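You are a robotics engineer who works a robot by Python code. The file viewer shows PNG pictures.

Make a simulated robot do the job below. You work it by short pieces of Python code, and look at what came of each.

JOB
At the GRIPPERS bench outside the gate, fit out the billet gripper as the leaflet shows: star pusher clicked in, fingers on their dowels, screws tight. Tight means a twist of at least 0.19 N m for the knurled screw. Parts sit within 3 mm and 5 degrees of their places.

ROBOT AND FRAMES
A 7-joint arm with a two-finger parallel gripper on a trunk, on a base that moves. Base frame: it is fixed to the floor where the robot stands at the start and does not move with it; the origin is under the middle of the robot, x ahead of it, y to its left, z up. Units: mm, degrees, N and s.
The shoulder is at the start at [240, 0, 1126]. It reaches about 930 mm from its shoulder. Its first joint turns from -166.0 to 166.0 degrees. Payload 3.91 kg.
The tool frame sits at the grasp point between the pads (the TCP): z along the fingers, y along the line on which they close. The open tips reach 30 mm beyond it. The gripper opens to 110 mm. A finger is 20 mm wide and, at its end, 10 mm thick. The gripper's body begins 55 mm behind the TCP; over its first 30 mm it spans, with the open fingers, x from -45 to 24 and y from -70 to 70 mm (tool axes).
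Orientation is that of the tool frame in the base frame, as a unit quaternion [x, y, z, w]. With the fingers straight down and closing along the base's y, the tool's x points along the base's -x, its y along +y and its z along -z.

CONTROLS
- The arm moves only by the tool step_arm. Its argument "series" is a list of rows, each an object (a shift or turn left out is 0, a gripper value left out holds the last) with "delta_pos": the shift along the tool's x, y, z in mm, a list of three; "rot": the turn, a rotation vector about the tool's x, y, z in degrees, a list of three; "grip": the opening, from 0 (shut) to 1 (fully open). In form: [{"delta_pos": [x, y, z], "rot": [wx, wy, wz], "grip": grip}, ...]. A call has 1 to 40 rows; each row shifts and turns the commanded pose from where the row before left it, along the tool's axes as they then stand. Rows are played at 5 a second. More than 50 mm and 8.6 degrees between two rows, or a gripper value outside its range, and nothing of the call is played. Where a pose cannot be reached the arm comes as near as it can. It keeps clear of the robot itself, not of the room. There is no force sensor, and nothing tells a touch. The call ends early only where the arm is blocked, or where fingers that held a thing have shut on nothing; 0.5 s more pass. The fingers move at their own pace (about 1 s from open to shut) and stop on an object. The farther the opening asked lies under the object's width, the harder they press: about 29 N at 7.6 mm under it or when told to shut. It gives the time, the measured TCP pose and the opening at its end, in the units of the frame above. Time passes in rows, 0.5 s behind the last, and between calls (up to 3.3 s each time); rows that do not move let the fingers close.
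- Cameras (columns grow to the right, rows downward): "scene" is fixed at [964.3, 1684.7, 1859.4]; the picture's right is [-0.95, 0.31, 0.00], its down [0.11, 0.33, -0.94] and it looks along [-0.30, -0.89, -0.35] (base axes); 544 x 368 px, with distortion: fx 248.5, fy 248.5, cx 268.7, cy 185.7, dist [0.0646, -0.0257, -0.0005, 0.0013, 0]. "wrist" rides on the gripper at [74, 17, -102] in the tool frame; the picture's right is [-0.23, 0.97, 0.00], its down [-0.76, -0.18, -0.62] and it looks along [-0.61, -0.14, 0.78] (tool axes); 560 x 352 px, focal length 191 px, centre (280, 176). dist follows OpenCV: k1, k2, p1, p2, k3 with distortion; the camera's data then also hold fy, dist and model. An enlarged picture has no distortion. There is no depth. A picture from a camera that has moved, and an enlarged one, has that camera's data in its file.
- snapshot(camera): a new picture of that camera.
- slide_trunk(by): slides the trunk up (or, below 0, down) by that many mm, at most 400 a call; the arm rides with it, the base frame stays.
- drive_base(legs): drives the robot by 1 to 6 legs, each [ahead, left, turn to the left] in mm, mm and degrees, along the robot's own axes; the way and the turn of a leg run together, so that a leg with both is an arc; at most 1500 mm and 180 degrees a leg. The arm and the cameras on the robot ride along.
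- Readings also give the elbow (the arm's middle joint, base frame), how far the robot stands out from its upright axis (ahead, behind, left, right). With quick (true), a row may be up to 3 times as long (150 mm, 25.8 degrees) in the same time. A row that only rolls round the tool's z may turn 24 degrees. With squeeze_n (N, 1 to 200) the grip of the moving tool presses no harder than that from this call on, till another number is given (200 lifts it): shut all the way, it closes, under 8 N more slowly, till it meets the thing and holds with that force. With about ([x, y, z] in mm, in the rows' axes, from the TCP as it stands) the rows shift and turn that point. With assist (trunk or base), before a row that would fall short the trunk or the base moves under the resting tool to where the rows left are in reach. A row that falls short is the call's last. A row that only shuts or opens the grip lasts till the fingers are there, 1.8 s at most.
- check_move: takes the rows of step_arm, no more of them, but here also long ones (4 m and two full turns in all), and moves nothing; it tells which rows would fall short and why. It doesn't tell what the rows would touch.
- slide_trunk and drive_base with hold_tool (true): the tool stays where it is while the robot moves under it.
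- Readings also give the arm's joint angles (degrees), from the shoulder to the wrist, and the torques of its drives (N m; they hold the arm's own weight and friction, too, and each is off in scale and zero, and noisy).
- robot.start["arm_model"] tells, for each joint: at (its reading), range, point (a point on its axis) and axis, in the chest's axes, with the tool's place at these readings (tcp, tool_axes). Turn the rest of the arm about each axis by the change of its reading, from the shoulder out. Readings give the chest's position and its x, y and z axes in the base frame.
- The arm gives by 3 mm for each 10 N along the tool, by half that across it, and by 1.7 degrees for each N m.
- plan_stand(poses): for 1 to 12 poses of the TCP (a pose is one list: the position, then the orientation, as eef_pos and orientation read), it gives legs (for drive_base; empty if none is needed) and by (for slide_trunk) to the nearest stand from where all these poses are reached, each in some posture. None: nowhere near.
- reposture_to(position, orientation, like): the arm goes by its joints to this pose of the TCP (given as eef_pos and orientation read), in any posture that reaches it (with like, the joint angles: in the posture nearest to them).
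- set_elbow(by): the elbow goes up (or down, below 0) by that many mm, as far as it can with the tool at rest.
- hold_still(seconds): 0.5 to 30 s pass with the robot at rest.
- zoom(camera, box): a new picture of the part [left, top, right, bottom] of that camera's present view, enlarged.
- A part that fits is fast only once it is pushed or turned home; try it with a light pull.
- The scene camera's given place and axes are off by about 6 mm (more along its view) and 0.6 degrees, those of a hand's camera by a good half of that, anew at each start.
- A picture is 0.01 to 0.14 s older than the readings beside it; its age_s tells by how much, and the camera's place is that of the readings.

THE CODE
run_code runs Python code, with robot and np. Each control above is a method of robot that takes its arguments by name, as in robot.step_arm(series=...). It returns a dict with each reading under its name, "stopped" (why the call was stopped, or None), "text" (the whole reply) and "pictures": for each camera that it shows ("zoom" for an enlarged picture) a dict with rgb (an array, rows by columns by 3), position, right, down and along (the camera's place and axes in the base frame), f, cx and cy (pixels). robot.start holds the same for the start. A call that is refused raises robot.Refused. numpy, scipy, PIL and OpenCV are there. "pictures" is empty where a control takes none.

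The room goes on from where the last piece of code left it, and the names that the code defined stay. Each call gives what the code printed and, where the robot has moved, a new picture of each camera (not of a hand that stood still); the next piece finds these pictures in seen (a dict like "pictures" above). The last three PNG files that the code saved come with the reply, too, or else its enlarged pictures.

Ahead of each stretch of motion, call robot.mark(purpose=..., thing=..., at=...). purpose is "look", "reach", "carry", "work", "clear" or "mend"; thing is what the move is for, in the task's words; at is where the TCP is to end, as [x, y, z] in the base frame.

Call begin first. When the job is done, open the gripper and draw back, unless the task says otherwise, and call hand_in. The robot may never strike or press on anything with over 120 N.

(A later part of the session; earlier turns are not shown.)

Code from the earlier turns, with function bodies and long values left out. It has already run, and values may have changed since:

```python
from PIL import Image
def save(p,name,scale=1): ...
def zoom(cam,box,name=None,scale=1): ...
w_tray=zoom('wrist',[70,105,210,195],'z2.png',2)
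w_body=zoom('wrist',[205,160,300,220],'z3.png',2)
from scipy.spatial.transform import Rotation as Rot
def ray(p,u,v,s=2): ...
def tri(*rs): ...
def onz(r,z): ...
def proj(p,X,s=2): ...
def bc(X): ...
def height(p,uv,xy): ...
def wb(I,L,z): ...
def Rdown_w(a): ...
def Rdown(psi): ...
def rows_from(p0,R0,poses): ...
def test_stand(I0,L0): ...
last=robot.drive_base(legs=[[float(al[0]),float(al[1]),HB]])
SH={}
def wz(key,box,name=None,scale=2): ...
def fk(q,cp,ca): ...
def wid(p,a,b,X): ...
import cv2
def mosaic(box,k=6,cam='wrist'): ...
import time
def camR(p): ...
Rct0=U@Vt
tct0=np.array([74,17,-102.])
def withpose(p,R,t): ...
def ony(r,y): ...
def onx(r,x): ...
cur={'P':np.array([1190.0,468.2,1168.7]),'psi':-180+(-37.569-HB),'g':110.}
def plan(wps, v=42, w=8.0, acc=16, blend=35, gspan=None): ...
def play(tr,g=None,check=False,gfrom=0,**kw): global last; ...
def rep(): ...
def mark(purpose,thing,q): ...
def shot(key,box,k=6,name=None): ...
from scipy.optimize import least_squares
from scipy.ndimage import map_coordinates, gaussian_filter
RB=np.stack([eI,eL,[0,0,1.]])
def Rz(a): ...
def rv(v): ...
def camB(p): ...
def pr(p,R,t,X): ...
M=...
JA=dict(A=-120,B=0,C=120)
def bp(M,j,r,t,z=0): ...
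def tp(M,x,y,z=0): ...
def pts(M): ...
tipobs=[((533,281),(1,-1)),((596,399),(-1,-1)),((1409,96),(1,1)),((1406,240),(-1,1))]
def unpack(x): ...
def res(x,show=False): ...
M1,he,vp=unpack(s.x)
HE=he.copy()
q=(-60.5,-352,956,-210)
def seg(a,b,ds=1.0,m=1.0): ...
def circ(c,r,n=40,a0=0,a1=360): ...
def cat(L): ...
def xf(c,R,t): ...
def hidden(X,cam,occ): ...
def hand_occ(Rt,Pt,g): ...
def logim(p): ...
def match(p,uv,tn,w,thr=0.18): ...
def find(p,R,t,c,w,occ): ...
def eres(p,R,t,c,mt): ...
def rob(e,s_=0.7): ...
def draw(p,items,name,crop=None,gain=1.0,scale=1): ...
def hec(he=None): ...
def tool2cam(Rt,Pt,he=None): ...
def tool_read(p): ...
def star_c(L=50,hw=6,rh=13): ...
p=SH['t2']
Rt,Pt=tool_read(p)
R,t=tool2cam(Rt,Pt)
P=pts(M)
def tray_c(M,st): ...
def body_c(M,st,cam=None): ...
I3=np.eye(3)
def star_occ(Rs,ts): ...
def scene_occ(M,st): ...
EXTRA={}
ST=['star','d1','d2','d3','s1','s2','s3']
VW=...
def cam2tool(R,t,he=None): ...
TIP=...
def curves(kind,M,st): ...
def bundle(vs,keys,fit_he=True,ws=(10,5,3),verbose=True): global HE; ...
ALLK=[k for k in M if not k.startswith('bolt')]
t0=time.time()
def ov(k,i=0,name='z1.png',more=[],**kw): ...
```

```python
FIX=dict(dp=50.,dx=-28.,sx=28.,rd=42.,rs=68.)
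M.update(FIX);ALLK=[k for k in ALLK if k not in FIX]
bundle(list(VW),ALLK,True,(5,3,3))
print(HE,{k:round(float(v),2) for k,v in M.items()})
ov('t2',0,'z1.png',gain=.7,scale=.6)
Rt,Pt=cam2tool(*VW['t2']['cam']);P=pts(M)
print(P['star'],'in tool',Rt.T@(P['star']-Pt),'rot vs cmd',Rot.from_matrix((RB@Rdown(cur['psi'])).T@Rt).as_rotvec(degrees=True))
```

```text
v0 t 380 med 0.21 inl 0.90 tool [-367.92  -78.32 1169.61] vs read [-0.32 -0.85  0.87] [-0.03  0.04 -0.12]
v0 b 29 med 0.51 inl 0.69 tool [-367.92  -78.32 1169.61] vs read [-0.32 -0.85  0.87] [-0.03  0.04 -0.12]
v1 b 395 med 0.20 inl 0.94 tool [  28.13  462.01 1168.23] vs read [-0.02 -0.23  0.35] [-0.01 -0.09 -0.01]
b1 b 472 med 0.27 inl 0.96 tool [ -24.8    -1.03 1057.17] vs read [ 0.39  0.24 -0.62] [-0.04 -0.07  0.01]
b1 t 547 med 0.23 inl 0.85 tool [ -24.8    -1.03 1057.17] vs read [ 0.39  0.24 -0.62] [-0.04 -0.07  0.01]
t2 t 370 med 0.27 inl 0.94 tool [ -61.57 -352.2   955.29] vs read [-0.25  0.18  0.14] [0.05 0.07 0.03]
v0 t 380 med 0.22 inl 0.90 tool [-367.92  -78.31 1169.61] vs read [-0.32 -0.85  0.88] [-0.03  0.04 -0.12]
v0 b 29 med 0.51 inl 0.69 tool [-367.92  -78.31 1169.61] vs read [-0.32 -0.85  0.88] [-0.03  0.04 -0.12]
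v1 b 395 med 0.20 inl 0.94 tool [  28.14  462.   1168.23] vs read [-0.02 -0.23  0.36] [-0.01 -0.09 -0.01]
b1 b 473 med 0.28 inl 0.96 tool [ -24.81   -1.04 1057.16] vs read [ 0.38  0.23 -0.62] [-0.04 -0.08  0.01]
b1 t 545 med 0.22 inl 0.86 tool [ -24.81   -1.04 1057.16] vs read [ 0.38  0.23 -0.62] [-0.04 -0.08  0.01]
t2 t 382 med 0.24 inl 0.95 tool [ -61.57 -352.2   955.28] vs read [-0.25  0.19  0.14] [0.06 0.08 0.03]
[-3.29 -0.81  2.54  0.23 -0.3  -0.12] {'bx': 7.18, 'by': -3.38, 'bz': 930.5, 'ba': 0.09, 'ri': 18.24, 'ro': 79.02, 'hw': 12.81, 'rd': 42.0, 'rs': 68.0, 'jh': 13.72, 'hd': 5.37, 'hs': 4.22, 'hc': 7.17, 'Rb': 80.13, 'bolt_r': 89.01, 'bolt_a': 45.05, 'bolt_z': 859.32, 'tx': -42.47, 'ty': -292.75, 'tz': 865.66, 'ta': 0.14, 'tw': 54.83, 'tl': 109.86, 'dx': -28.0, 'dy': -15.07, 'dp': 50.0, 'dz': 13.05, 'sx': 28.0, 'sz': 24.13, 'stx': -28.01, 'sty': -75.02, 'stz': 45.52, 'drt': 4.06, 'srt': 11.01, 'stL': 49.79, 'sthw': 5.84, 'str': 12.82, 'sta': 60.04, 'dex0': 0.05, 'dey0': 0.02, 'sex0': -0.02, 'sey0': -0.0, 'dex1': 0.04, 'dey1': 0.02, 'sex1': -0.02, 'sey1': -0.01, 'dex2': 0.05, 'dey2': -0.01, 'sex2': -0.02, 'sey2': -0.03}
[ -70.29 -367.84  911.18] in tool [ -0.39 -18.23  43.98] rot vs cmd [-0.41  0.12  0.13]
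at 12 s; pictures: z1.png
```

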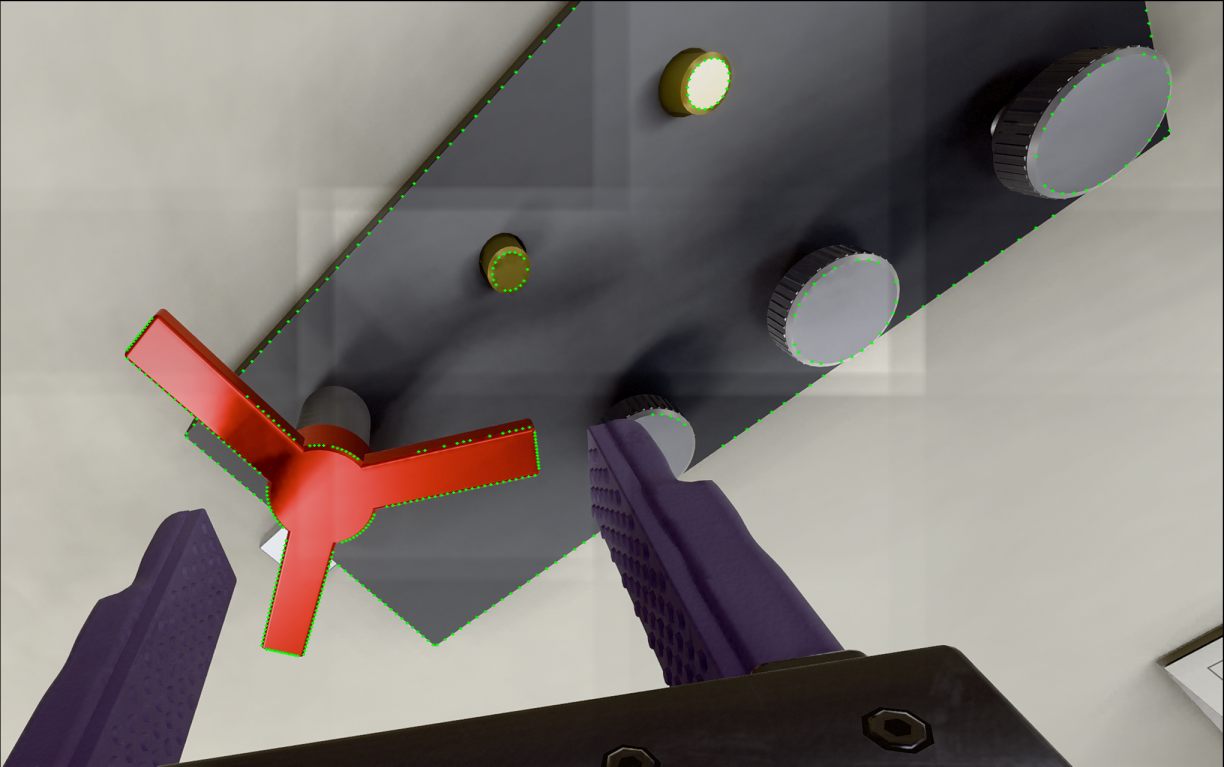

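```python
def here(): return np.r_[bc(cur['P']),cur['psi']]
def rel(dI=0,dL=0,dz=0,dpsi=0): return here()+np.array([dI,dL,dz,dpsi])
d=P['star']-(Pt+Rt@np.array([0,-18.5,14]));print(d)
q=rel(*d)
mark('reach','star pusher',q)
tr=plan([q],v=20,acc=10);tr=np.vstack([tr,q])
play(tr,g=[76]*(len(tr)-1)+[0])
def view(key,box,kind,name=None,k=6,occ=None,ws=(16,8,4,3),keys=[]):
    p=shot(key,box,k);v=dict(ims=[(p,kd) for kd in kind],st=list(ST),g=last['grip_width'],read=tool_read(p));v['cam']=tool2cam(*v['read'])
    if occ: v['occ']=occ
    VW[key]=v;bundle([key],keys,False,ws)
    Rt,Pt=cam2tool(*v['cam'])
    print('  tool-cmd',Pt-bc(cur['P']),'tilt(world)',Rot.from_matrix(Rt@(RB@Rdown(cur['psi'])).T).as_rotvec(degrees=True))
    if name: ov(key,0,name,gain=.7)
    return Rt,Pt
def fitobj(key,cfun,R0,t0,sig=(2,2,2,2,2,2),ws=(14,7,3,3),occ=None,i=0):
    # pose of a part (bench axes) from one view
    v=VW[key];p=v['ims'][i][0];R,t=v['cam'];x=np.zeros(6)
    occ_=hand_occ(*cam2tool(R,t),v['g'])
    def mk(x):
        Ro=rv(x[3:])@R0;to=t0+x[:3];return xf(cfun(Ro.T@(t-to)),Ro,to),Ro,to
    for w in ws:
        c,Ro,to=mk(x);mt=find(p,R,t,c,w,occ_+(occ(Ro,to) if occ else []))
        s=least_squares(lambda x:np.r_[rob(eres(p,R,t,mk(x)[0],mt),max(.7,w/5)),x/np.array(sig)],x);x=s.x
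    c,Ro,to=mk(x);e=eres(p,R,t,c,mt)
    print('  obj n',len(e),'med %.2f'%np.median(np.abs(e)),'inl %.2f'%np.mean(np.abs(e)<1.5),'dx',x,'sd',np.sqrt(np.diag(np.linalg.inv(s.jac.T@s.jac))))
    return Ro,to,c[0][mt[2]]
ST.remove('star');ST.append('held')
Rs_t=Rt.T@Rz(60.2);ts_t=np.array([0,-18.5,14.])
socc=lambda Rt,Pt,a=Rs_t,b=ts_t: star_occ(Rt@a,Pt+Rt@b)
Rt,Pt=view('t3',[170,2,470,235],'t',occ=socc)
sfun=lambda cam: star_c(M['stL'],M['sthw'],M['str'])
Ro,to,X=fitobj('t3',sfun,Rz(60.2),P['star'])
print(Rt.T@(to-Pt))
ov('t3',0,'z1.png',[X],gain=.7,scale=.6)
```

```text
[  0.53   0.26 -29.97]
stopped: None t 14.4 | cmd [ -59.97 -351.74  926.03] -210.0 | meas-cmd [-1.04 -0.15 -1.23] fk-cmd [-1.44  0.23 -0.57] rot [-0.22 -0.13  0.18] [-0.24 -0.11  0.13]
   grip 62.3 q [25.2, 98.2, 98.1, 87.3, 81.5, 82.6, 99.1] tau [2.02, 16.98, -9.67, -2.22, -0.32, 0.14, 0.28] elbow [  32.52   -7.76 1171.9 ] chest [695.2, 489.3, 1126.5]
t3 t 149 med 0.13 inl 0.99 tool [ -61.08 -351.37  925.84] vs read [-0.16  0.28  0.71] [ 0.01 -0.01  0.  ]
  tool-cmd [-1.11  0.37 -0.19] tilt(world) [ 0.14 -0.24 -0.15]
  obj n 132 med 0.48 inl 0.82 dx [ 0.05 -0.06  0.11  3.35 -0.41  0.7 ] sd [0.02 0.05 0.06 0.13 0.18 0.06]
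[ -0.34 -18.95  14.47]
at 14 s; pictures: scene, wrist, z1.png
```

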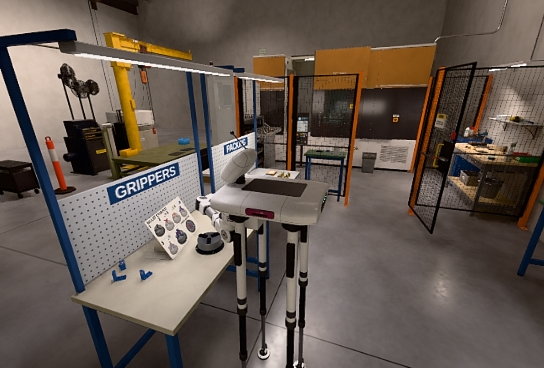

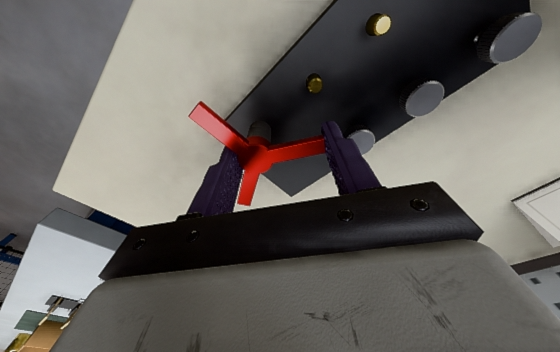

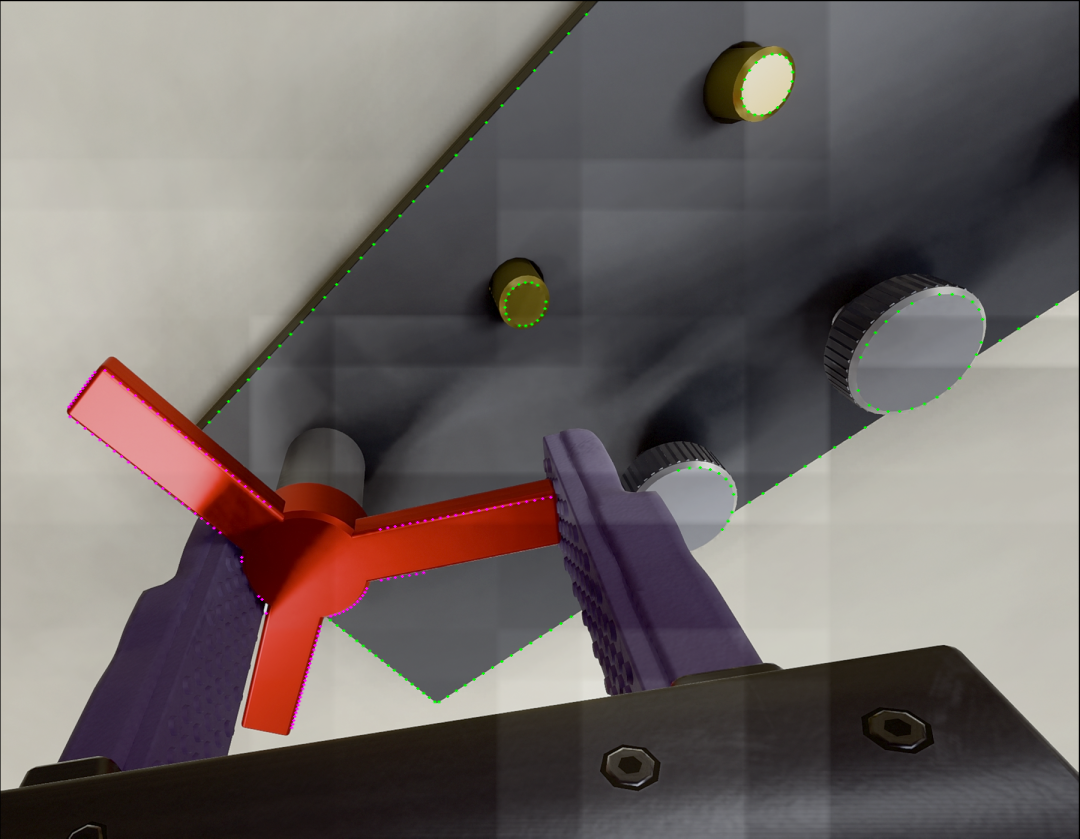

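```python
def hand_occ(Rt,Pt,g):
    o=[('box',Rt,Pt,(-45,-72,-130),(25,72,-54))]
    for s_ in(1,-1):
        for th_,z0,z1,xw,e in((10.5,-42,30.5,10.3,.3),(16,-42,4,13,-3),(22,-56,-40,15,-3)):
            y=sorted([s_*(g/2-e),s_*(g/2+th_)]);o.append(('box',Rt,Pt,(-xw,y[0],z0),(xw,y[1],z1)))
    return o
v=VW['t3'];p=v['ims'][0][0]
Ro,to,X=fitobj('t3',sfun,Rz(60.2),P['star'],ws=(6,4,3))
Ro,to,X=fitobj('t3',sfun,Rz(60.2),P['star'],ws=(20,14,8,6,4,3))
draw(p,[(pr(p,*v['cam'],xf(sfun(0),Rz(60.2),P['star'])[0]),(0,255,0)),(pr(p,*v['cam'],xf(sfun(0),Ro,to)[0]),(0,255,255)),(pr(p,*v['cam'],circ(P['star']-[0,0,45.5],10)[0]),(255,255,0))],'z1.png',crop=(80,560,1000,1260),gain=.7,scale=1.4)
```

```text
obj n 163 med 0.17 inl 0.85 dx [0.08 0.24 0.26 0.08 0.21 0.17] sd [0.02 0.03 0.04 0.06 0.1  0.04]
  obj n 157 med 0.43 inl 0.86 dx [0.1  0.02 0.32 0.2  0.61 0.34] sd [0.02 0.03 0.05 0.07 0.13 0.05]
at 14 s; pictures: z1.png
```

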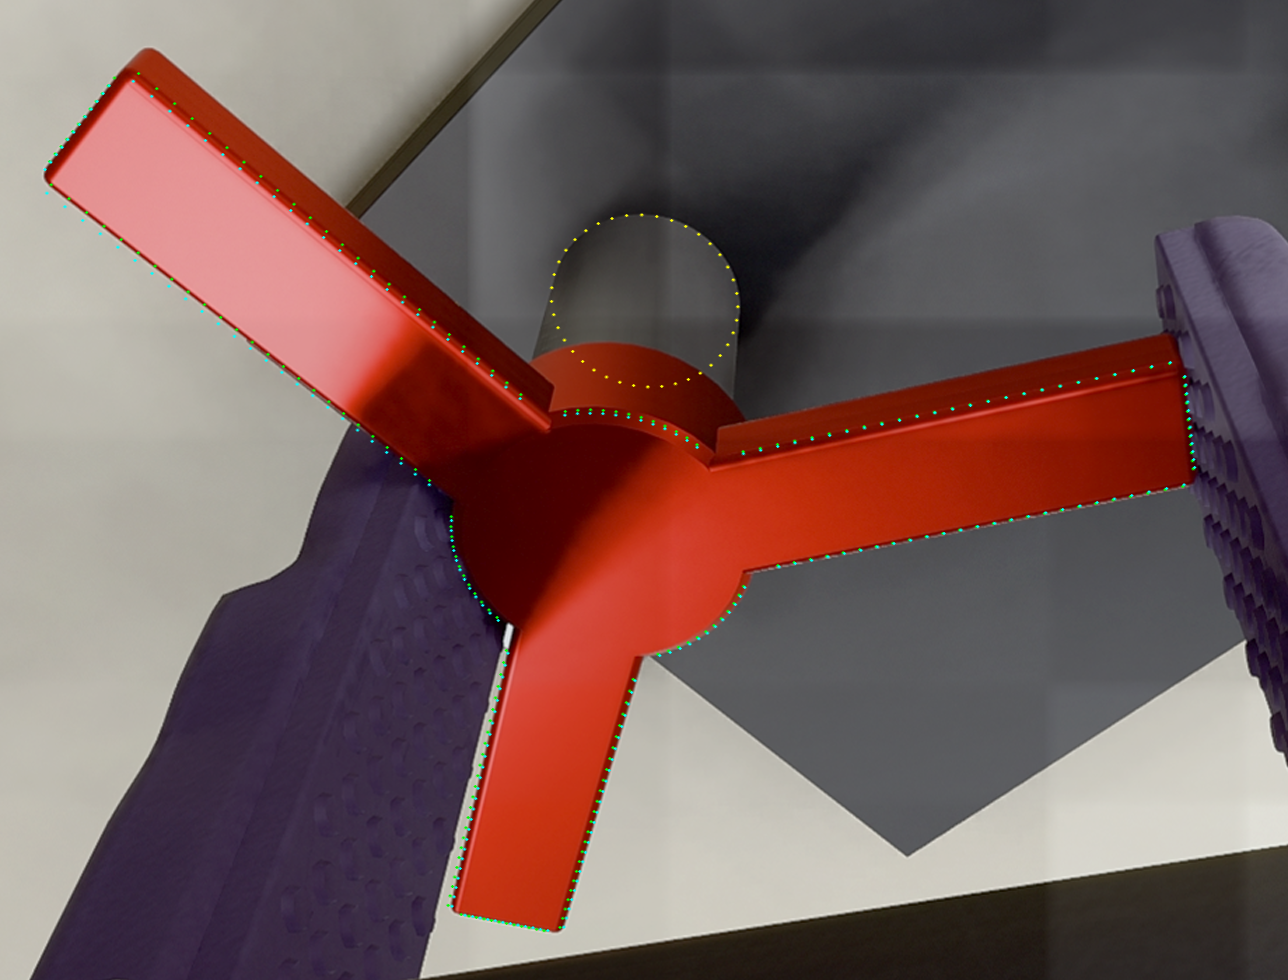

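```python
Rs_t=Rt.T@Rz(60.3);ts_t=Rt.T@(P['star']-Pt);print(ts_t,Rt.T@(P['star']-[0,0,45.5]-Pt))
socc=lambda Rt,Pt,a=Rs_t,b=ts_t: star_occ(Rt@a,Pt+Rt@b)+[('cyl',Rt@a,Pt+Rt@b,7,(-60,-40))]
q=(16.2,14.0,1001,-210.1)
mark('carry','star pusher',q)
up=np.array([rel(dz=z) for z in(4,12,24)])
sv=dict(cur);cur['P']=wb(*up[-1][:3])
tr=plan([rel(dz=50),(0,-110,1035,-210),(16.2,14,1035,-210.1),q],blend=[35,40,22],acc=20);cur.update(sv)
play(np.vstack([up,tr]))
Rt,Pt=view('b2',[130,2,400,215],'b',occ=socc)
ov('b2',0,'z1.png',[xf(sfun(0),Rt@Rs_t,Pt+Rt@ts_t)[0],xf(circ((0,0,-45.5),10),Rt@Rs_t,Pt+Rt@ts_t)[0]],gain=.7,scale=.8)
```

```text
[ -0.26 -18.93  14.58] [ -0.15 -19.12  60.08]
stopped: None t 18.0 | cmd [  16.2   14.  1001. ] -210.1 | meas-cmd [-0.36 -0.65 -1.5 ] fk-cmd [-0.01 -0.87  0.41] rot [-0.32 -0.06  0.08] [-0.25 -0.05  0.06]
   grip 62.3 q [-39.4, 101.1, 79.9, 134.5, 75.2, 89.5, 114.5] tau [1.86, 10.95, -8.84, -2.23, -0.17, -0.02, 0.13] elbow [  17.89  372.44 1204.4 ] chest [695.1, 489.1, 1126.4]
b2 b 343 med 0.41 inl 0.83 tool [  16.86   12.93 1000.94] vs read [ 0.79 -0.52  0.05] [-0.06 -0.12 -0.03]
  tool-cmd [ 0.66 -1.07 -0.06] tilt(world) [ 0.15 -0.32 -0.11]
at 18 s; pictures: scene, wrist, z1.png
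```

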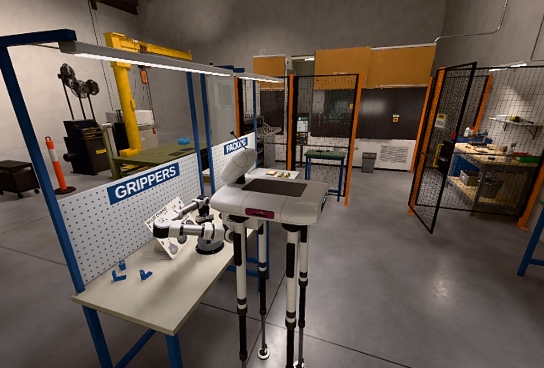

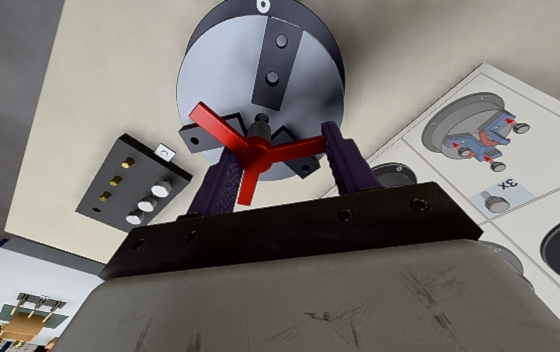

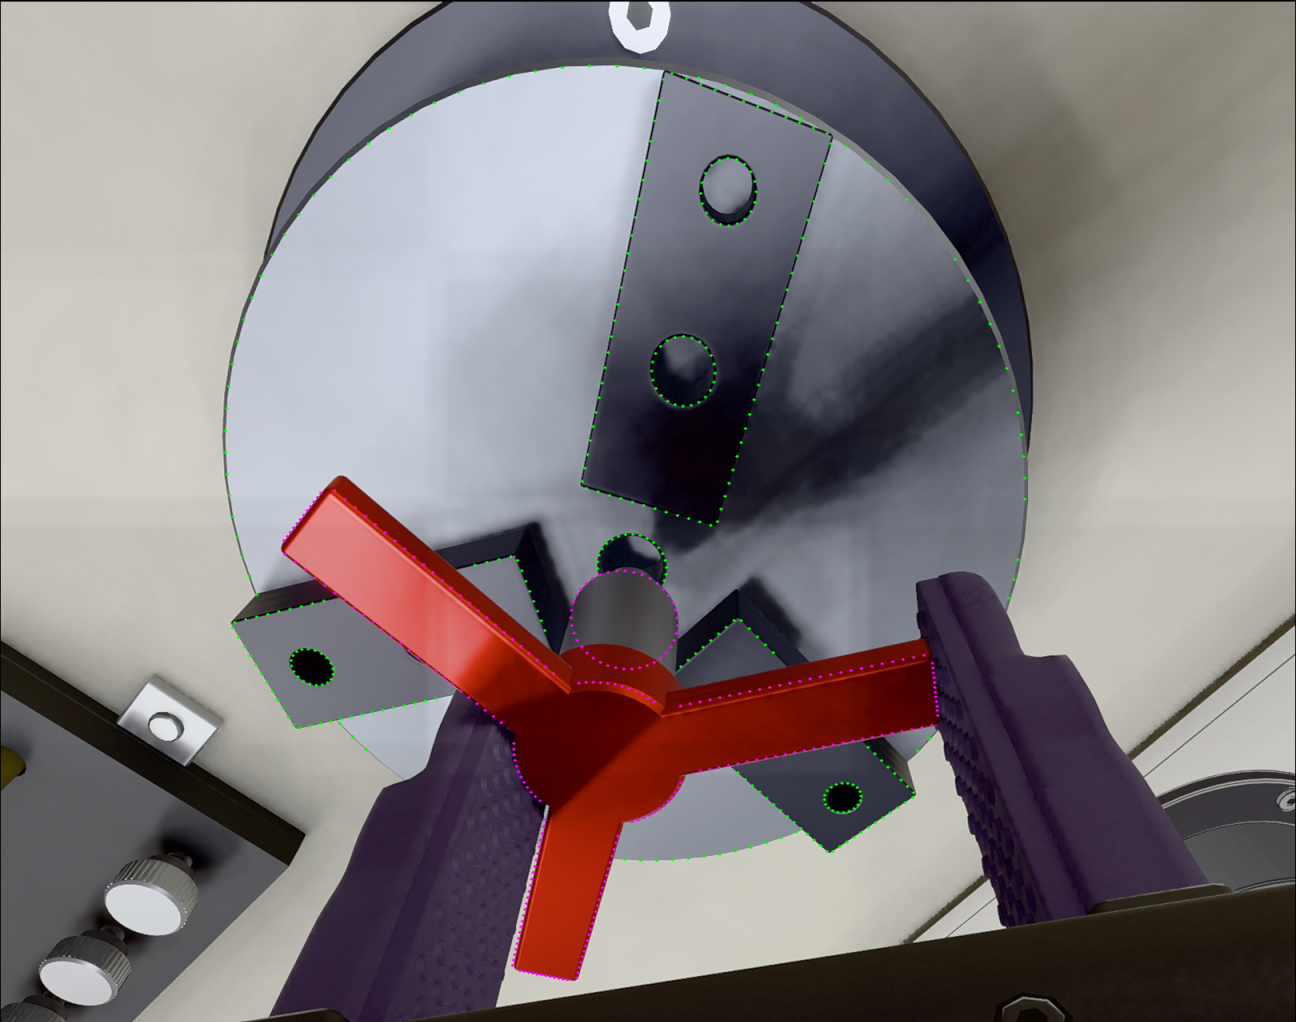

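```python
VW['b2']['ims'].append((shot('b2t',[68,125,190,240]),'t'))
bundle(list(VW),ALLK,True,(4,3))
print(HE,{k:round(float(v),2) for k,v in M.items()})
Rt,Pt=cam2tool(*VW['b2']['cam']);P=pts(M)
print('top',Pt+Rt@ts_t-P['c'],'pin',Pt+Rt@(ts_t+Rs_t@[0,0,-57])-P['c'])
sc3=zoom('scene',[192,212,230,246],'z2.png',2)
ov('b2',0,'z1.png',[xf(sfun(0),Rt@Rs_t,Pt+Rt@ts_t)[0],xf(circ((0,0,-45.5),10),Rt@Rs_t,Pt+Rt@ts_t)[0]],gain=.6,scale=3,crop=(640,620,940,900))
```

```text
v0 t 382 med 0.22 inl 0.90 tool [-368.19  -78.24 1169.61] vs read [-0.59 -0.77  0.88] [-0.04  0.08 -0.14]
v0 b 31 med 0.65 inl 0.68 tool [-368.19  -78.24 1169.61] vs read [-0.59 -0.77  0.88] [-0.04  0.08 -0.14]
v1 b 395 med 0.22 inl 0.94 tool [  27.9   462.22 1168.27] vs read [-0.25 -0.02  0.39] [-0.01 -0.02 -0.01]
b1 b 472 med 0.28 inl 0.95 tool [ -25.12   -0.96 1057.1 ] vs read [ 0.07  0.32 -0.69] [-0.   -0.08  0.04]
b1 t 548 med 0.26 inl 0.86 tool [ -25.12   -0.96 1057.1 ] vs read [ 0.07  0.32 -0.69] [-0.   -0.08  0.04]
t2 t 374 med 0.25 inl 0.95 tool [ -61.53 -352.29  954.98] vs read [-0.22  0.1  -0.16] [0.05 0.1  0.03]
t3 t 151 med 0.11 inl 0.99 tool [ -61.03 -351.48  925.49] vs read [-0.12  0.18  0.37] [0.01 0.01 0.  ]
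b2 b 343 med 0.43 inl 0.88 tool [  16.65   13.16 1000.88] vs read [ 0.59 -0.28 -0.01] [-0.08 -0.06 -0.01]
b2 t 299 med 0.10 inl 1.00 tool [  16.65   13.16 1000.88] vs read [ 0.59 -0.28 -0.01] [-0.08 -0.06 -0.01]
[-3.2  -0.82  2.59  0.23 -0.34 -0.14] {'bx': 6.92, 'by': -3.2, 'bz': 930.47, 'ba': 0.14, 'ri': 18.31, 'ro': 79.01, 'hw': 12.83, 'rd': 42.0, 'rs': 68.0, 'jh': 13.76, 'hd': 5.4, 'hs': 4.24, 'hc': 7.22, 'Rb': 80.12, 'bolt_r': 89.01, 'bolt_a': 45.05, 'bolt_z': 859.32, 'tx': -42.37, 'ty': -292.89, 'tz': 865.17, 'ta': 0.16, 'tw': 54.88, 'tl': 109.95, 'dx': -28.0, 'dy': -15.03, 'dp': 50.0, 'dz': 13.11, 'sx': 28.0, 'sz': 24.19, 'stx': -28.04, 'sty': -75.05, 'stz': 45.56, 'drt': 4.04, 'srt': 11.02, 'stL': 49.85, 'sthw': 5.84, 'str': 12.82, 'sta': 60.02, 'dex0': 0.01, 'dey0': -0.01, 'sex0': -0.03, 'sey0': -0.02, 'dex1': -0.01, 'dey1': 0.04, 'sex1': -0.04, 'sey1': -0.0, 'dex2': 0.02, 'dey2': 0.0, 'sex2': -0.04, 'sey2': -0.01}
top [ 0.5  -0.09 69.5 ] pin [ 0.53 -0.09 12.5 ]
at 18 s; pictures: z2.png, z1.png
```

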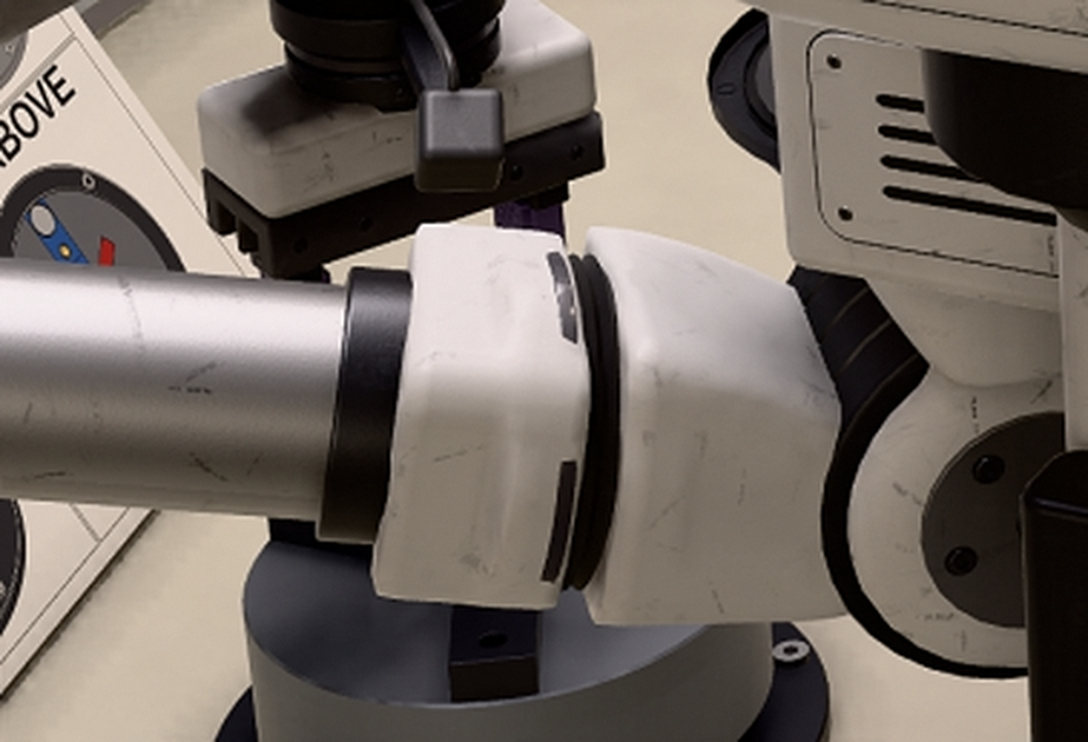

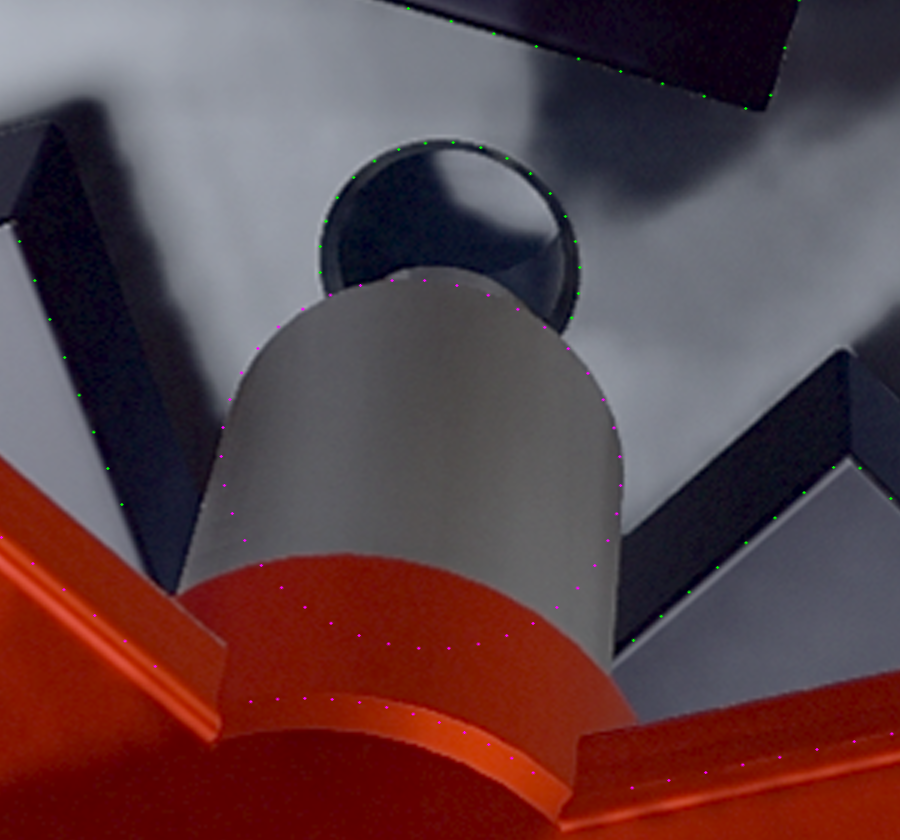

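```python
q=rel(-0.5,0.1,-29)
mark('work','star pusher',q)
play(np.array([rel(-0.5,0.1,z) for z in(-4,-9,-13,-17,-21,-25,-29)]))
Rt,Pt=view('b3',[130,2,400,215],'b',occ=socc)
Ro,to,X=fitobj('b3',sfun,Rt@Rs_t,Pt+Rt@ts_t,ws=(6,4,3))
print('top',to-P['c'],'in tool',Rt.T@(to-Pt))
ov('b3',0,'z1.png',[xf(sfun(0),Ro,to)[0],circ(P['c'],10)[0]],gain=.7,scale=1.2,crop=(300,400,1350,1270))
```

```text
stopped: None t 19.5 | cmd [ 15.7  14.1 972. ] -210.1 | meas-cmd [ 0.41 -0.93  5.7 ] fk-cmd [-1.74 -1.37  5.54] rot [-0.13 -0.19  0.08] [ 0.01 -0.17  0.07]
   grip 62.3 q [-39.2, 99.5, 83.6, 135.5, 78.9, 87.6, 113.9] tau [1.91, 8.6, -4.06, -1.12, -0.3, -0.32, 0.28] elbow [  19.6   377.57 1191.3 ] chest [694.1, 490.2, 1126.7]
b3 b 363 med 0.39 inl 0.87 tool [ 15.72  13.47 977.01] vs read [ 0.49  0.08 -0.43] [-0.04 -0.12 -0.01]
  tool-cmd [ 0.02 -0.63  5.01] tilt(world) [-0.09 -0.32 -0.08]
  obj n 183 med 0.36 inl 0.90 dx [ 0.14  0.22  0.12 -0.07  0.11  0.07] sd [0.02 0.04 0.06 0.07 0.14 0.05]
top [-0.27  0.37 45.81] in tool [ -0.27 -18.67  14.46]
at 20 s; pictures: scene, wrist, z1.png
```

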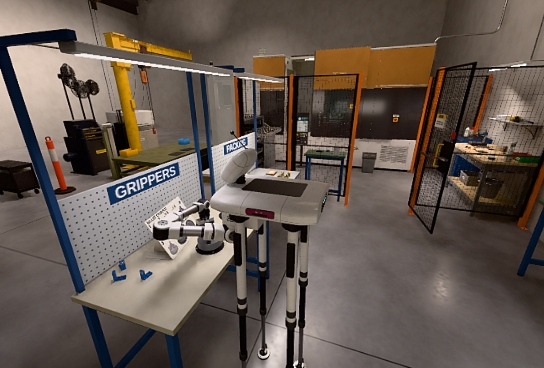

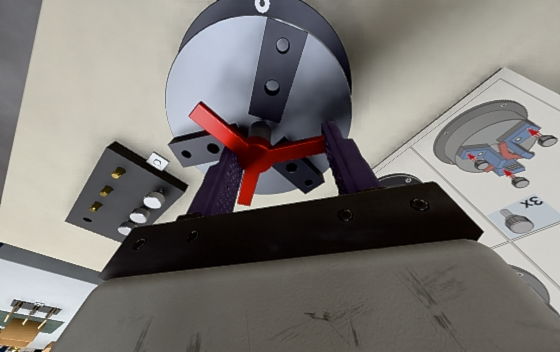

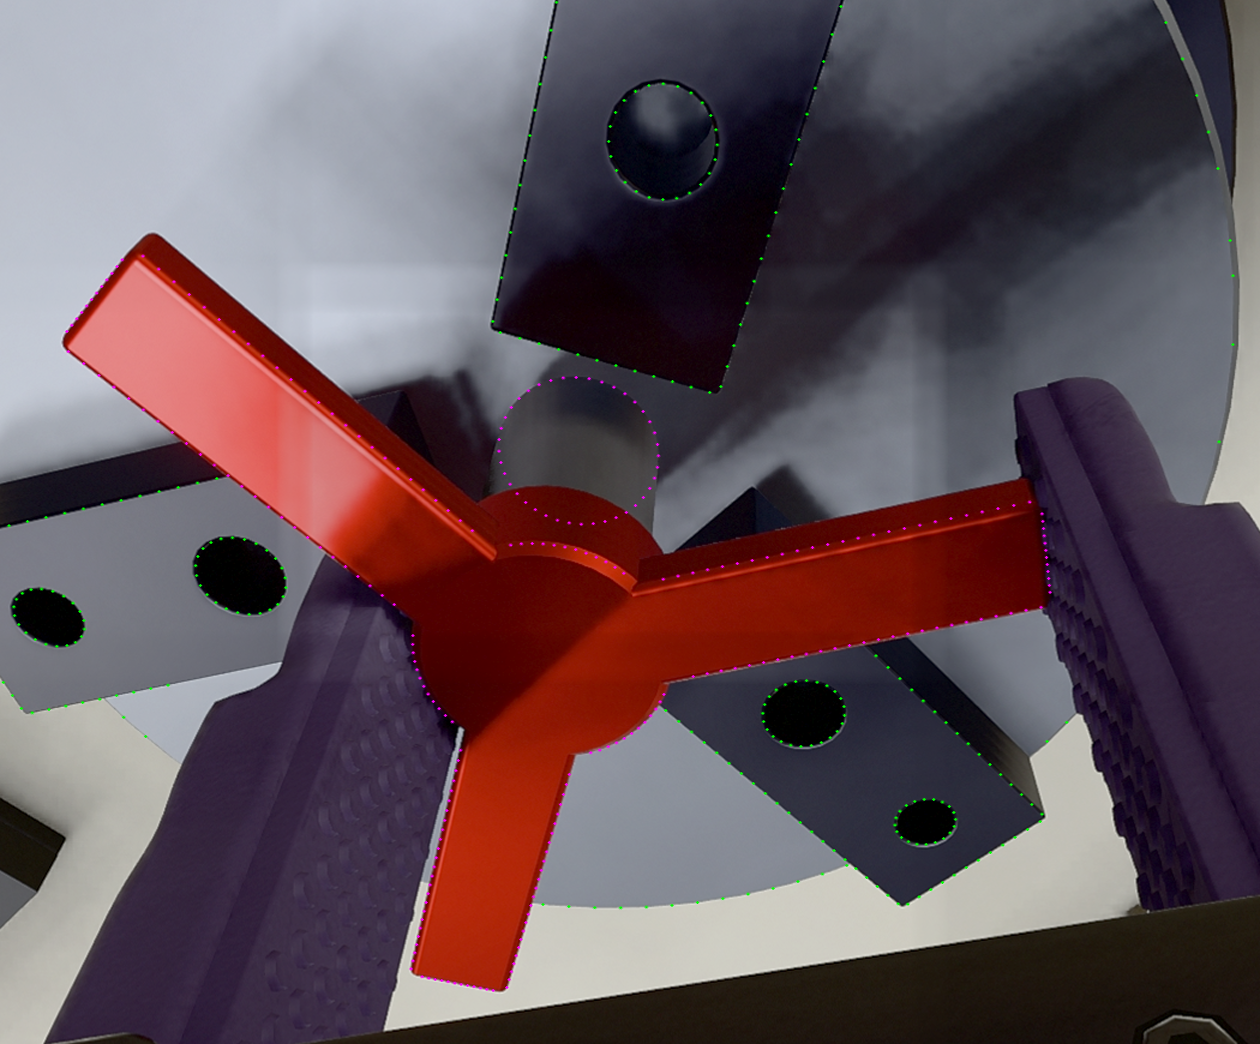

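```python
q=rel(dz=7.3)
mark('work','star pusher',q)
play(np.array([rel(dz=z) for z in(-3,-3,1,5,7.3)]))
Rt,Pt=view('b4',[130,2,400,215],'b',occ=socc)
Ro,to,X=fitobj('b4',sfun,Rt@Rs_t,Pt+Rt@ts_t,ws=(6,4,3))
print('top',to-P['c'],'in tool',Rt.T@(to-Pt),Rot.from_matrix(Ro).as_euler('zyx',degrees=True))
```

```text
stopped: None t 20.7 | cmd [ 15.7  14.1 979.3] -210.1 | meas-cmd [ 0.34 -0.85 -1.8 ] fk-cmd [ 0.04 -1.28 -1.87] rot [ 0.16 -0.38  0.08] [ 0.22 -0.3   0.02]
   grip 62.3 q [-39.6, 99.5, 83.3, 135.7, 78.8, 87.5, 114.0] tau [1.35, 12.46, -9.59, -2.41, -0.59, 0.78, 0.13] elbow [  19.9   376.04 1189.9 ] chest [695.2, 488.1, 1125.8]
b4 b 362 med 0.38 inl 0.90 tool [ 15.72  13.58 976.85] vs read [ 0.04  0.21 -0.3 ] [ 0.   -0.06 -0.04]
  tool-cmd [ 0.02 -0.52 -2.45] tilt(world) [-0.35 -0.27 -0.12]
  obj n 183 med 0.38 inl 0.88 dx [ 0.15  0.16  0.19  0.22 -0.    0.13] sd [0.02 0.04 0.06 0.07 0.14 0.05]
top [-0.29  0.37 45.82] in tool [ -0.31 -18.71  14.39] [60.36 -0.04 -0.27]
at 21 s; pictures: scene, wrist, 146_zoom.png, 147_zoom.png, 148_zoom.png
```

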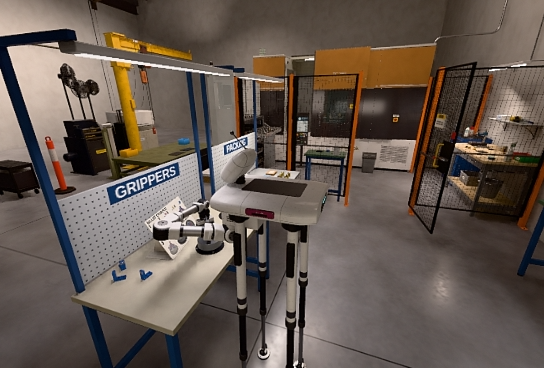

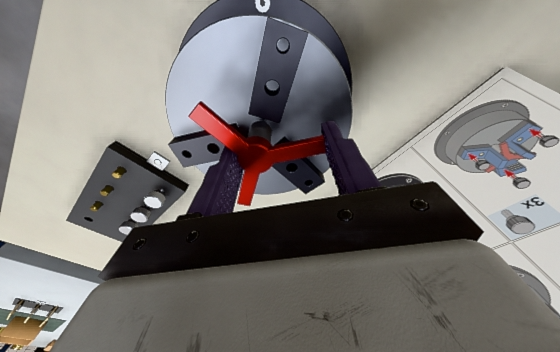

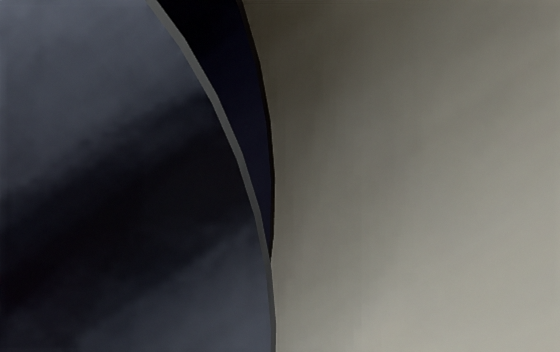

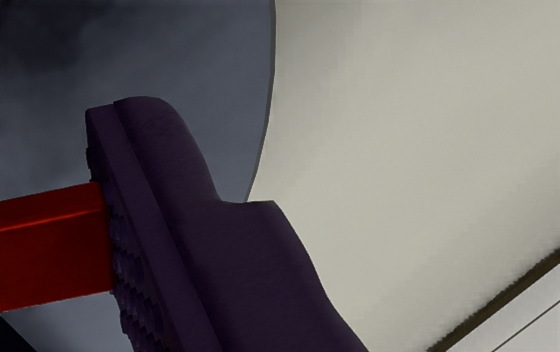

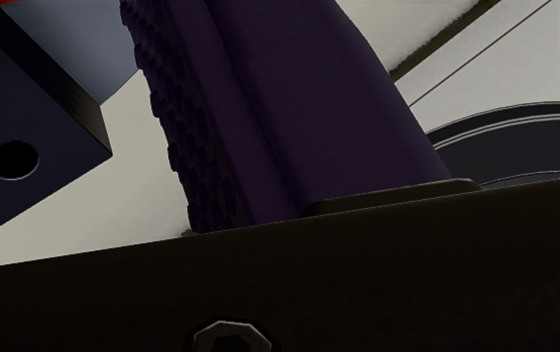

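```python
ST.remove('held');ST.append('*');EXTRA['*']=star_occ(Rz(60.2),P['c']+[0,0,45.7])
def plan_from(q0,wps,**kw):
    sv=dict(cur);cur['P']=wb(*q0[:3]);cur['psi']=q0[3]
    try: return plan(wps,**kw)
    finally: cur.update(sv)
mark('clear','star pusher',rel(dz=-2.3))
play(np.array([rel(dz=-2.3),rel(dz=-2.3)]),g=[None,76])
OT=np.array([-0.9,0.0,-0.5])
D=P['d3']+[0,0,21.5]-OT
q=(*D,-225)
tr=plan([rel(dz=50),(D[0],D[1]+40,1005,-223),(D[0],D[1],950,-225),q],blend=[22,40,30])
print(tr)
mark('reach','dowel',q)
play(tr,g=26,gfrom=3)
Rt,Pt=view('t4',[150,20,420,225],'t')
print('dowel in tool',Rt.T@(P['d3']-Pt))
ov('t4',0,'z1.png',gain=.7,scale=.6)
```

```text
stopped: None t 21.6 | cmd [ 15.7  14.1 977. ] -210.1 | meas-cmd [ 0.   0.4 -0.2] fk-cmd [-0.38 -0.56 -0.63] rot [-0.09  0.06  0.08] [-0.14 -0.01  0.17]
   grip 76.3 q [-39.3, 99.6, 83.6, 135.6, 78.8, 87.7, 114.0] tau [2.43, 11.79, -8.01, -2.41, -0.26, 0.2, 0.11] elbow [  19.66  375.21 1188.9 ] chest [695.4, 488.7, 1125.8]
[[  15.7    14.1   986.35 -210.1 ]
 [  15.48   13.63 1011.26 -210.13]
 [   1.37  -16.45 1023.31 -212.26]
 [ -15.9   -53.27 1018.86 -214.87]
 [ -33.17  -90.1  1014.41 -217.48]
 [ -50.44 -126.92 1009.96 -220.09]
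 [ -65.34 -163.27  999.8  -222.57]
 [ -69.71 -192.05  971.83 -224.2 ]
 [ -69.71 -206.9   934.51 -224.95]
 [ -69.71 -208.    909.63 -225.  ]
 [ -69.71 -208.    900.28 -225.  ]]
stopped: None t 24.2 | cmd [ -69.71 -208.    900.28] -225.0 | meas-cmd [ 0.3  -0.9   0.22] fk-cmd [ 0.02 -1.37 -0.19] rot [-0.31 -0.18  0.13] [-0.21 -0.08  0.15]
   grip 25.6 q [4.7, 97.7, 98.0, 116.9, 86.8, 79.6, 104.7] tau [1.35, 13.5, -9.64, -1.05, -0.11, 0.0, 0.26] elbow [  78.66  114.33 1168.9 ] chest [695.5, 488.6, 1125.8]
t4 t 107 med 0.08 inl 0.99 tool [ -69.62 -208.15  900.04] vs read [0.   0.65 0.06] [0.03 0.08 0.05]
  tool-cmd [ 0.09 -0.14 -0.23] tilt(world) [ 0.15 -0.17 -0.09]
dowel in tool [ 0.81 -0.68 21.77]
at 24 s; pictures: scene, wrist, z1.png
```

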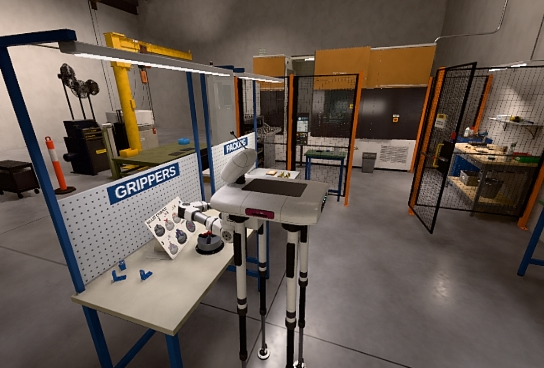

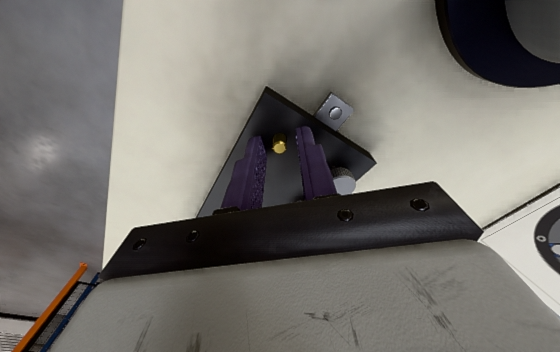

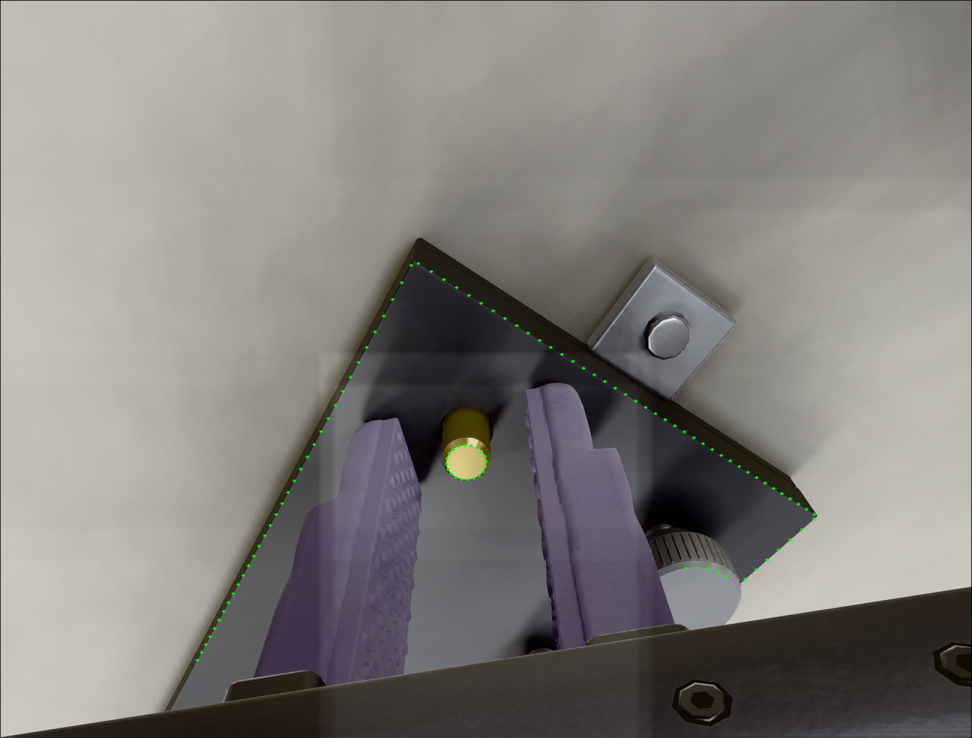

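```python
def close_on(X,ttool,thing,dpsi=0,**kw):
    d=X-(Pt+Rt@np.array(ttool));q=rel(*d,dpsi);mark('reach',thing,q)
    play(np.array([q,q]),g=[None,0],**kw)
close_on(P['d3'],[0,0,21],'dowel')
ST.remove('d3')
Rt,Pt=view('t5',[190,75,385,225],'t')
print('dowel in tool',Rt.T@(P['d3']-Pt))
def cyl_lines(cam,r,z0,z1,n=14):
    a=np.arctan2(cam[1],cam[0]);b=np.arccos(r/np.hypot(cam[0],cam[1]))
    return [seg((r*np.cos(a+s_*b),r*np.sin(a+s_*b),z0),(r*np.cos(a+s_*b),r*np.sin(a+s_*b),z1),n,0.3) for s_ in(1,-1)]
def near_arc(cam,r,z,n=14,span=70):
    a=np.degrees(np.arctan2(cam[1],cam[0]));return circ((0,0,z),r,n,a-span,a+span*(1+2/(n-1)))
dfun=lambda cam: cat([circ((0,0,0),M['drt'],30)]+cyl_lines(cam,5,-2,-13))
Ro,to,X=fitobj('t5',dfun,I3,P['d3'],sig=(.3,.3,.1,1,1,.01),ws=(5,3,3))
print(Rt.T@(to-Pt))
ov('t5',0,'z1.png',[X,circ(P['d3']-[0,0,13.1],5.4)[0]],gain=.6,scale=3,crop=(380,250,720,560))
```

```text
stopped: None t 25.1 | cmd [ -70.76 -207.91  899.51] -225.0 | meas-cmd [-0.57 -2.11 -1.31] fk-cmd [ 0.67 -1.58 -1.11] rot [-0.31 -0.18  0.13] [-0.24 -0.09  0.06]
   grip 8.6 q [4.8, 97.6, 98.2, 116.9, 87.0, 79.5, 104.5] tau [1.79, 13.52, -9.21, -1.15, -0.21, 0.05, 0.24] elbow [  77.5   114.19 1167.8 ] chest [695.5, 488.6, 1125.8]
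t5 t 94 med 0.05 inl 0.99 tool [ -70.48 -208.41  898.77] vs read [0.02 0.55 0.76] [0.04 0.01 0.02]
  tool-cmd [ 0.29 -0.51 -0.73] tilt(world) [ 0.15 -0.27 -0.08]
dowel in tool [ 0.42  0.09 20.5 ]
  obj n 18 med 0.28 inl 0.94 dx [-0.22 -0.16 -0.    0.26 -0.02  0.  ] sd [0.05 0.06 0.1  0.75 0.89 0.01]
[ 0.46 -0.17 20.5 ]
at 25 s; pictures: scene, wrist, z1.png
```

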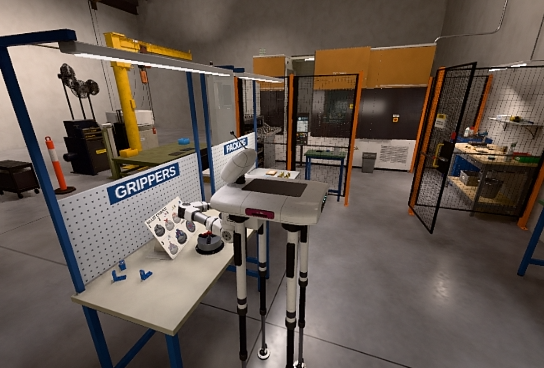

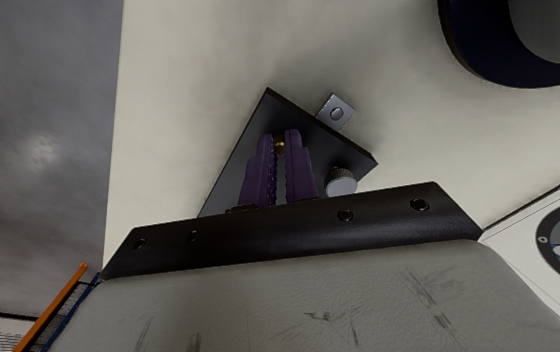

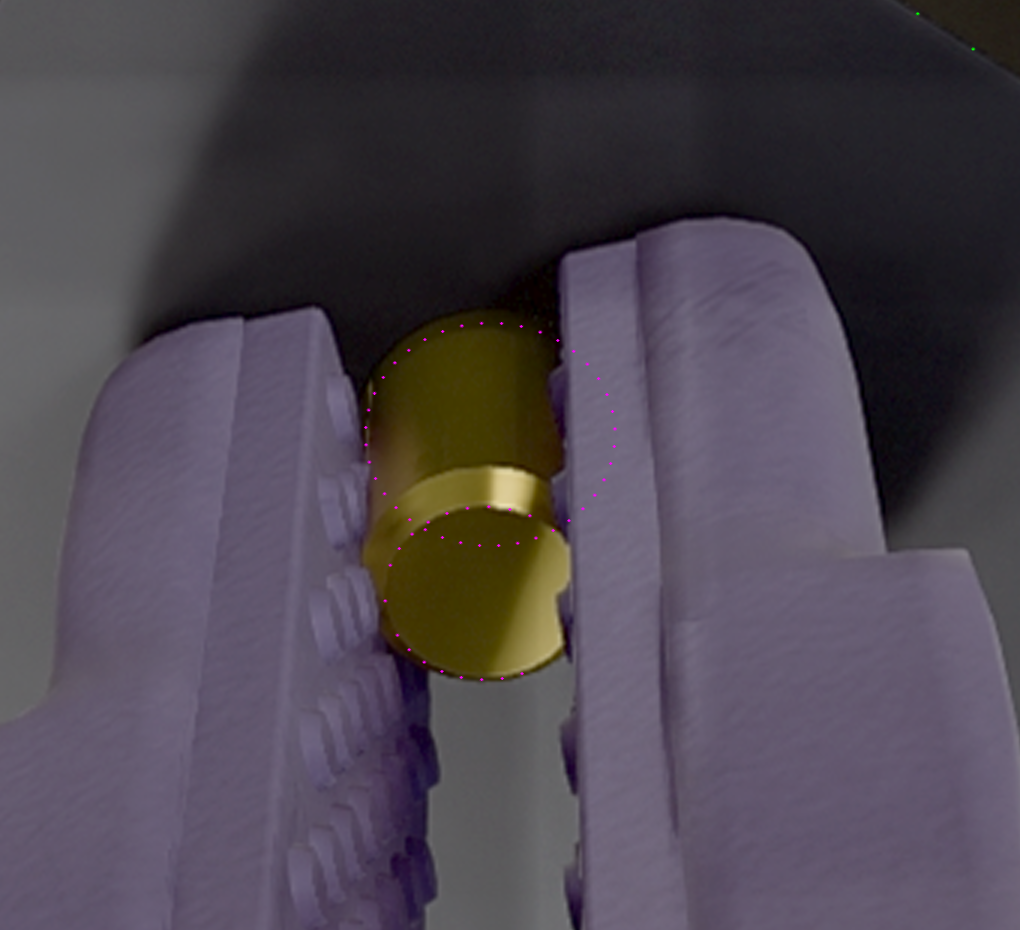

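```python
td=Rt.T@(to-Pt);Rd=Rt.T@I3
OB=np.array([0.4,-0.8,-0.1])
def carry(thing,wps,blend,lift=(4,12,24)):
    up=np.array([rel(dz=z) for z in lift])
    tr=np.vstack([up,plan_from(up[-1],wps,blend=blend,acc=20)])
    mark('carry',thing,wps[-1]);play(tr)
def Rb(psi): return RB@Rdown(psi)
psi=-240
T=P['Cd']+[0,0,34]-Rb(psi)@td-OB
carry('dowel',[rel(dz=75),(-45,-70,1020,-233),(T[0],T[1],1028,psi),(*T,psi)],[45,40,25])
docc=lambda Rt,Pt:[('cyl',Rt,Pt,6,(19,50))]
Rt,Pt=view('b5',[150,45,420,235],'b',occ=docc)
print('hole in tool',Rt.T@(P['Cd']-Pt))
Ro,to,X=fitobj('b5',dfun,Rt@Rd,Pt+Rt@td,sig=(.3,.3,.1,1,1,.01),ws=(5,3,3));print(Rt.T@(to-Pt))
ov('b5',0,'z1.png',gain=.7,scale=.6)
cam=VW['b5']['cam'][1]
ov('b5',0,'z2.png',[X]+[xf(near_arc(Ro.T@(cam-to),5,-z),Rt@Rd,to)[0] for z in(21,25,29)],gain=.6,scale=3,crop=(620,330,960,720))
```

```text
stopped: None t 28.1 | cmd [-14.18  33.61 985.07] -240.0 | meas-cmd [ 1.3   0.84 -0.17] fk-cmd [0.34 0.22 0.5 ] rot [ 0.16 -0.01 -0.28] [ 0.09 -0.14 -0.18]
   grip 8.6 q [-42.6, 96.3, 79.5, 141.4, 77.9, 91.4, 140.6] tau [1.87, 10.06, -7.87, -1.76, -0.16, 0.05, 0.13] elbow [  10.49  389.75 1174.9 ] chest [696.2, 489.9, 1127.5]
b5 b 202 med 0.45 inl 0.82 tool [-13.36  33.94 983.95] vs read [ 0.23 -0.17 -0.85] [-0.   -0.02 -0.09]
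  tool-cmd [ 0.83  0.32 -1.12] tilt(world) [-0.12  0.01  0.11]
hole in tool [-0.2  -1.05 53.48]
  obj n 16 med 0.24 inl 0.94 dx [ 0.01 -0.03 -0.    0.37 -0.08 -0.  ] sd [0.05 0.07 0.1  0.74 0.9  0.01]
[ 0.43 -0.19 20.5 ]
at 28 s; pictures: scene, wrist, z1.png, z2.png
```

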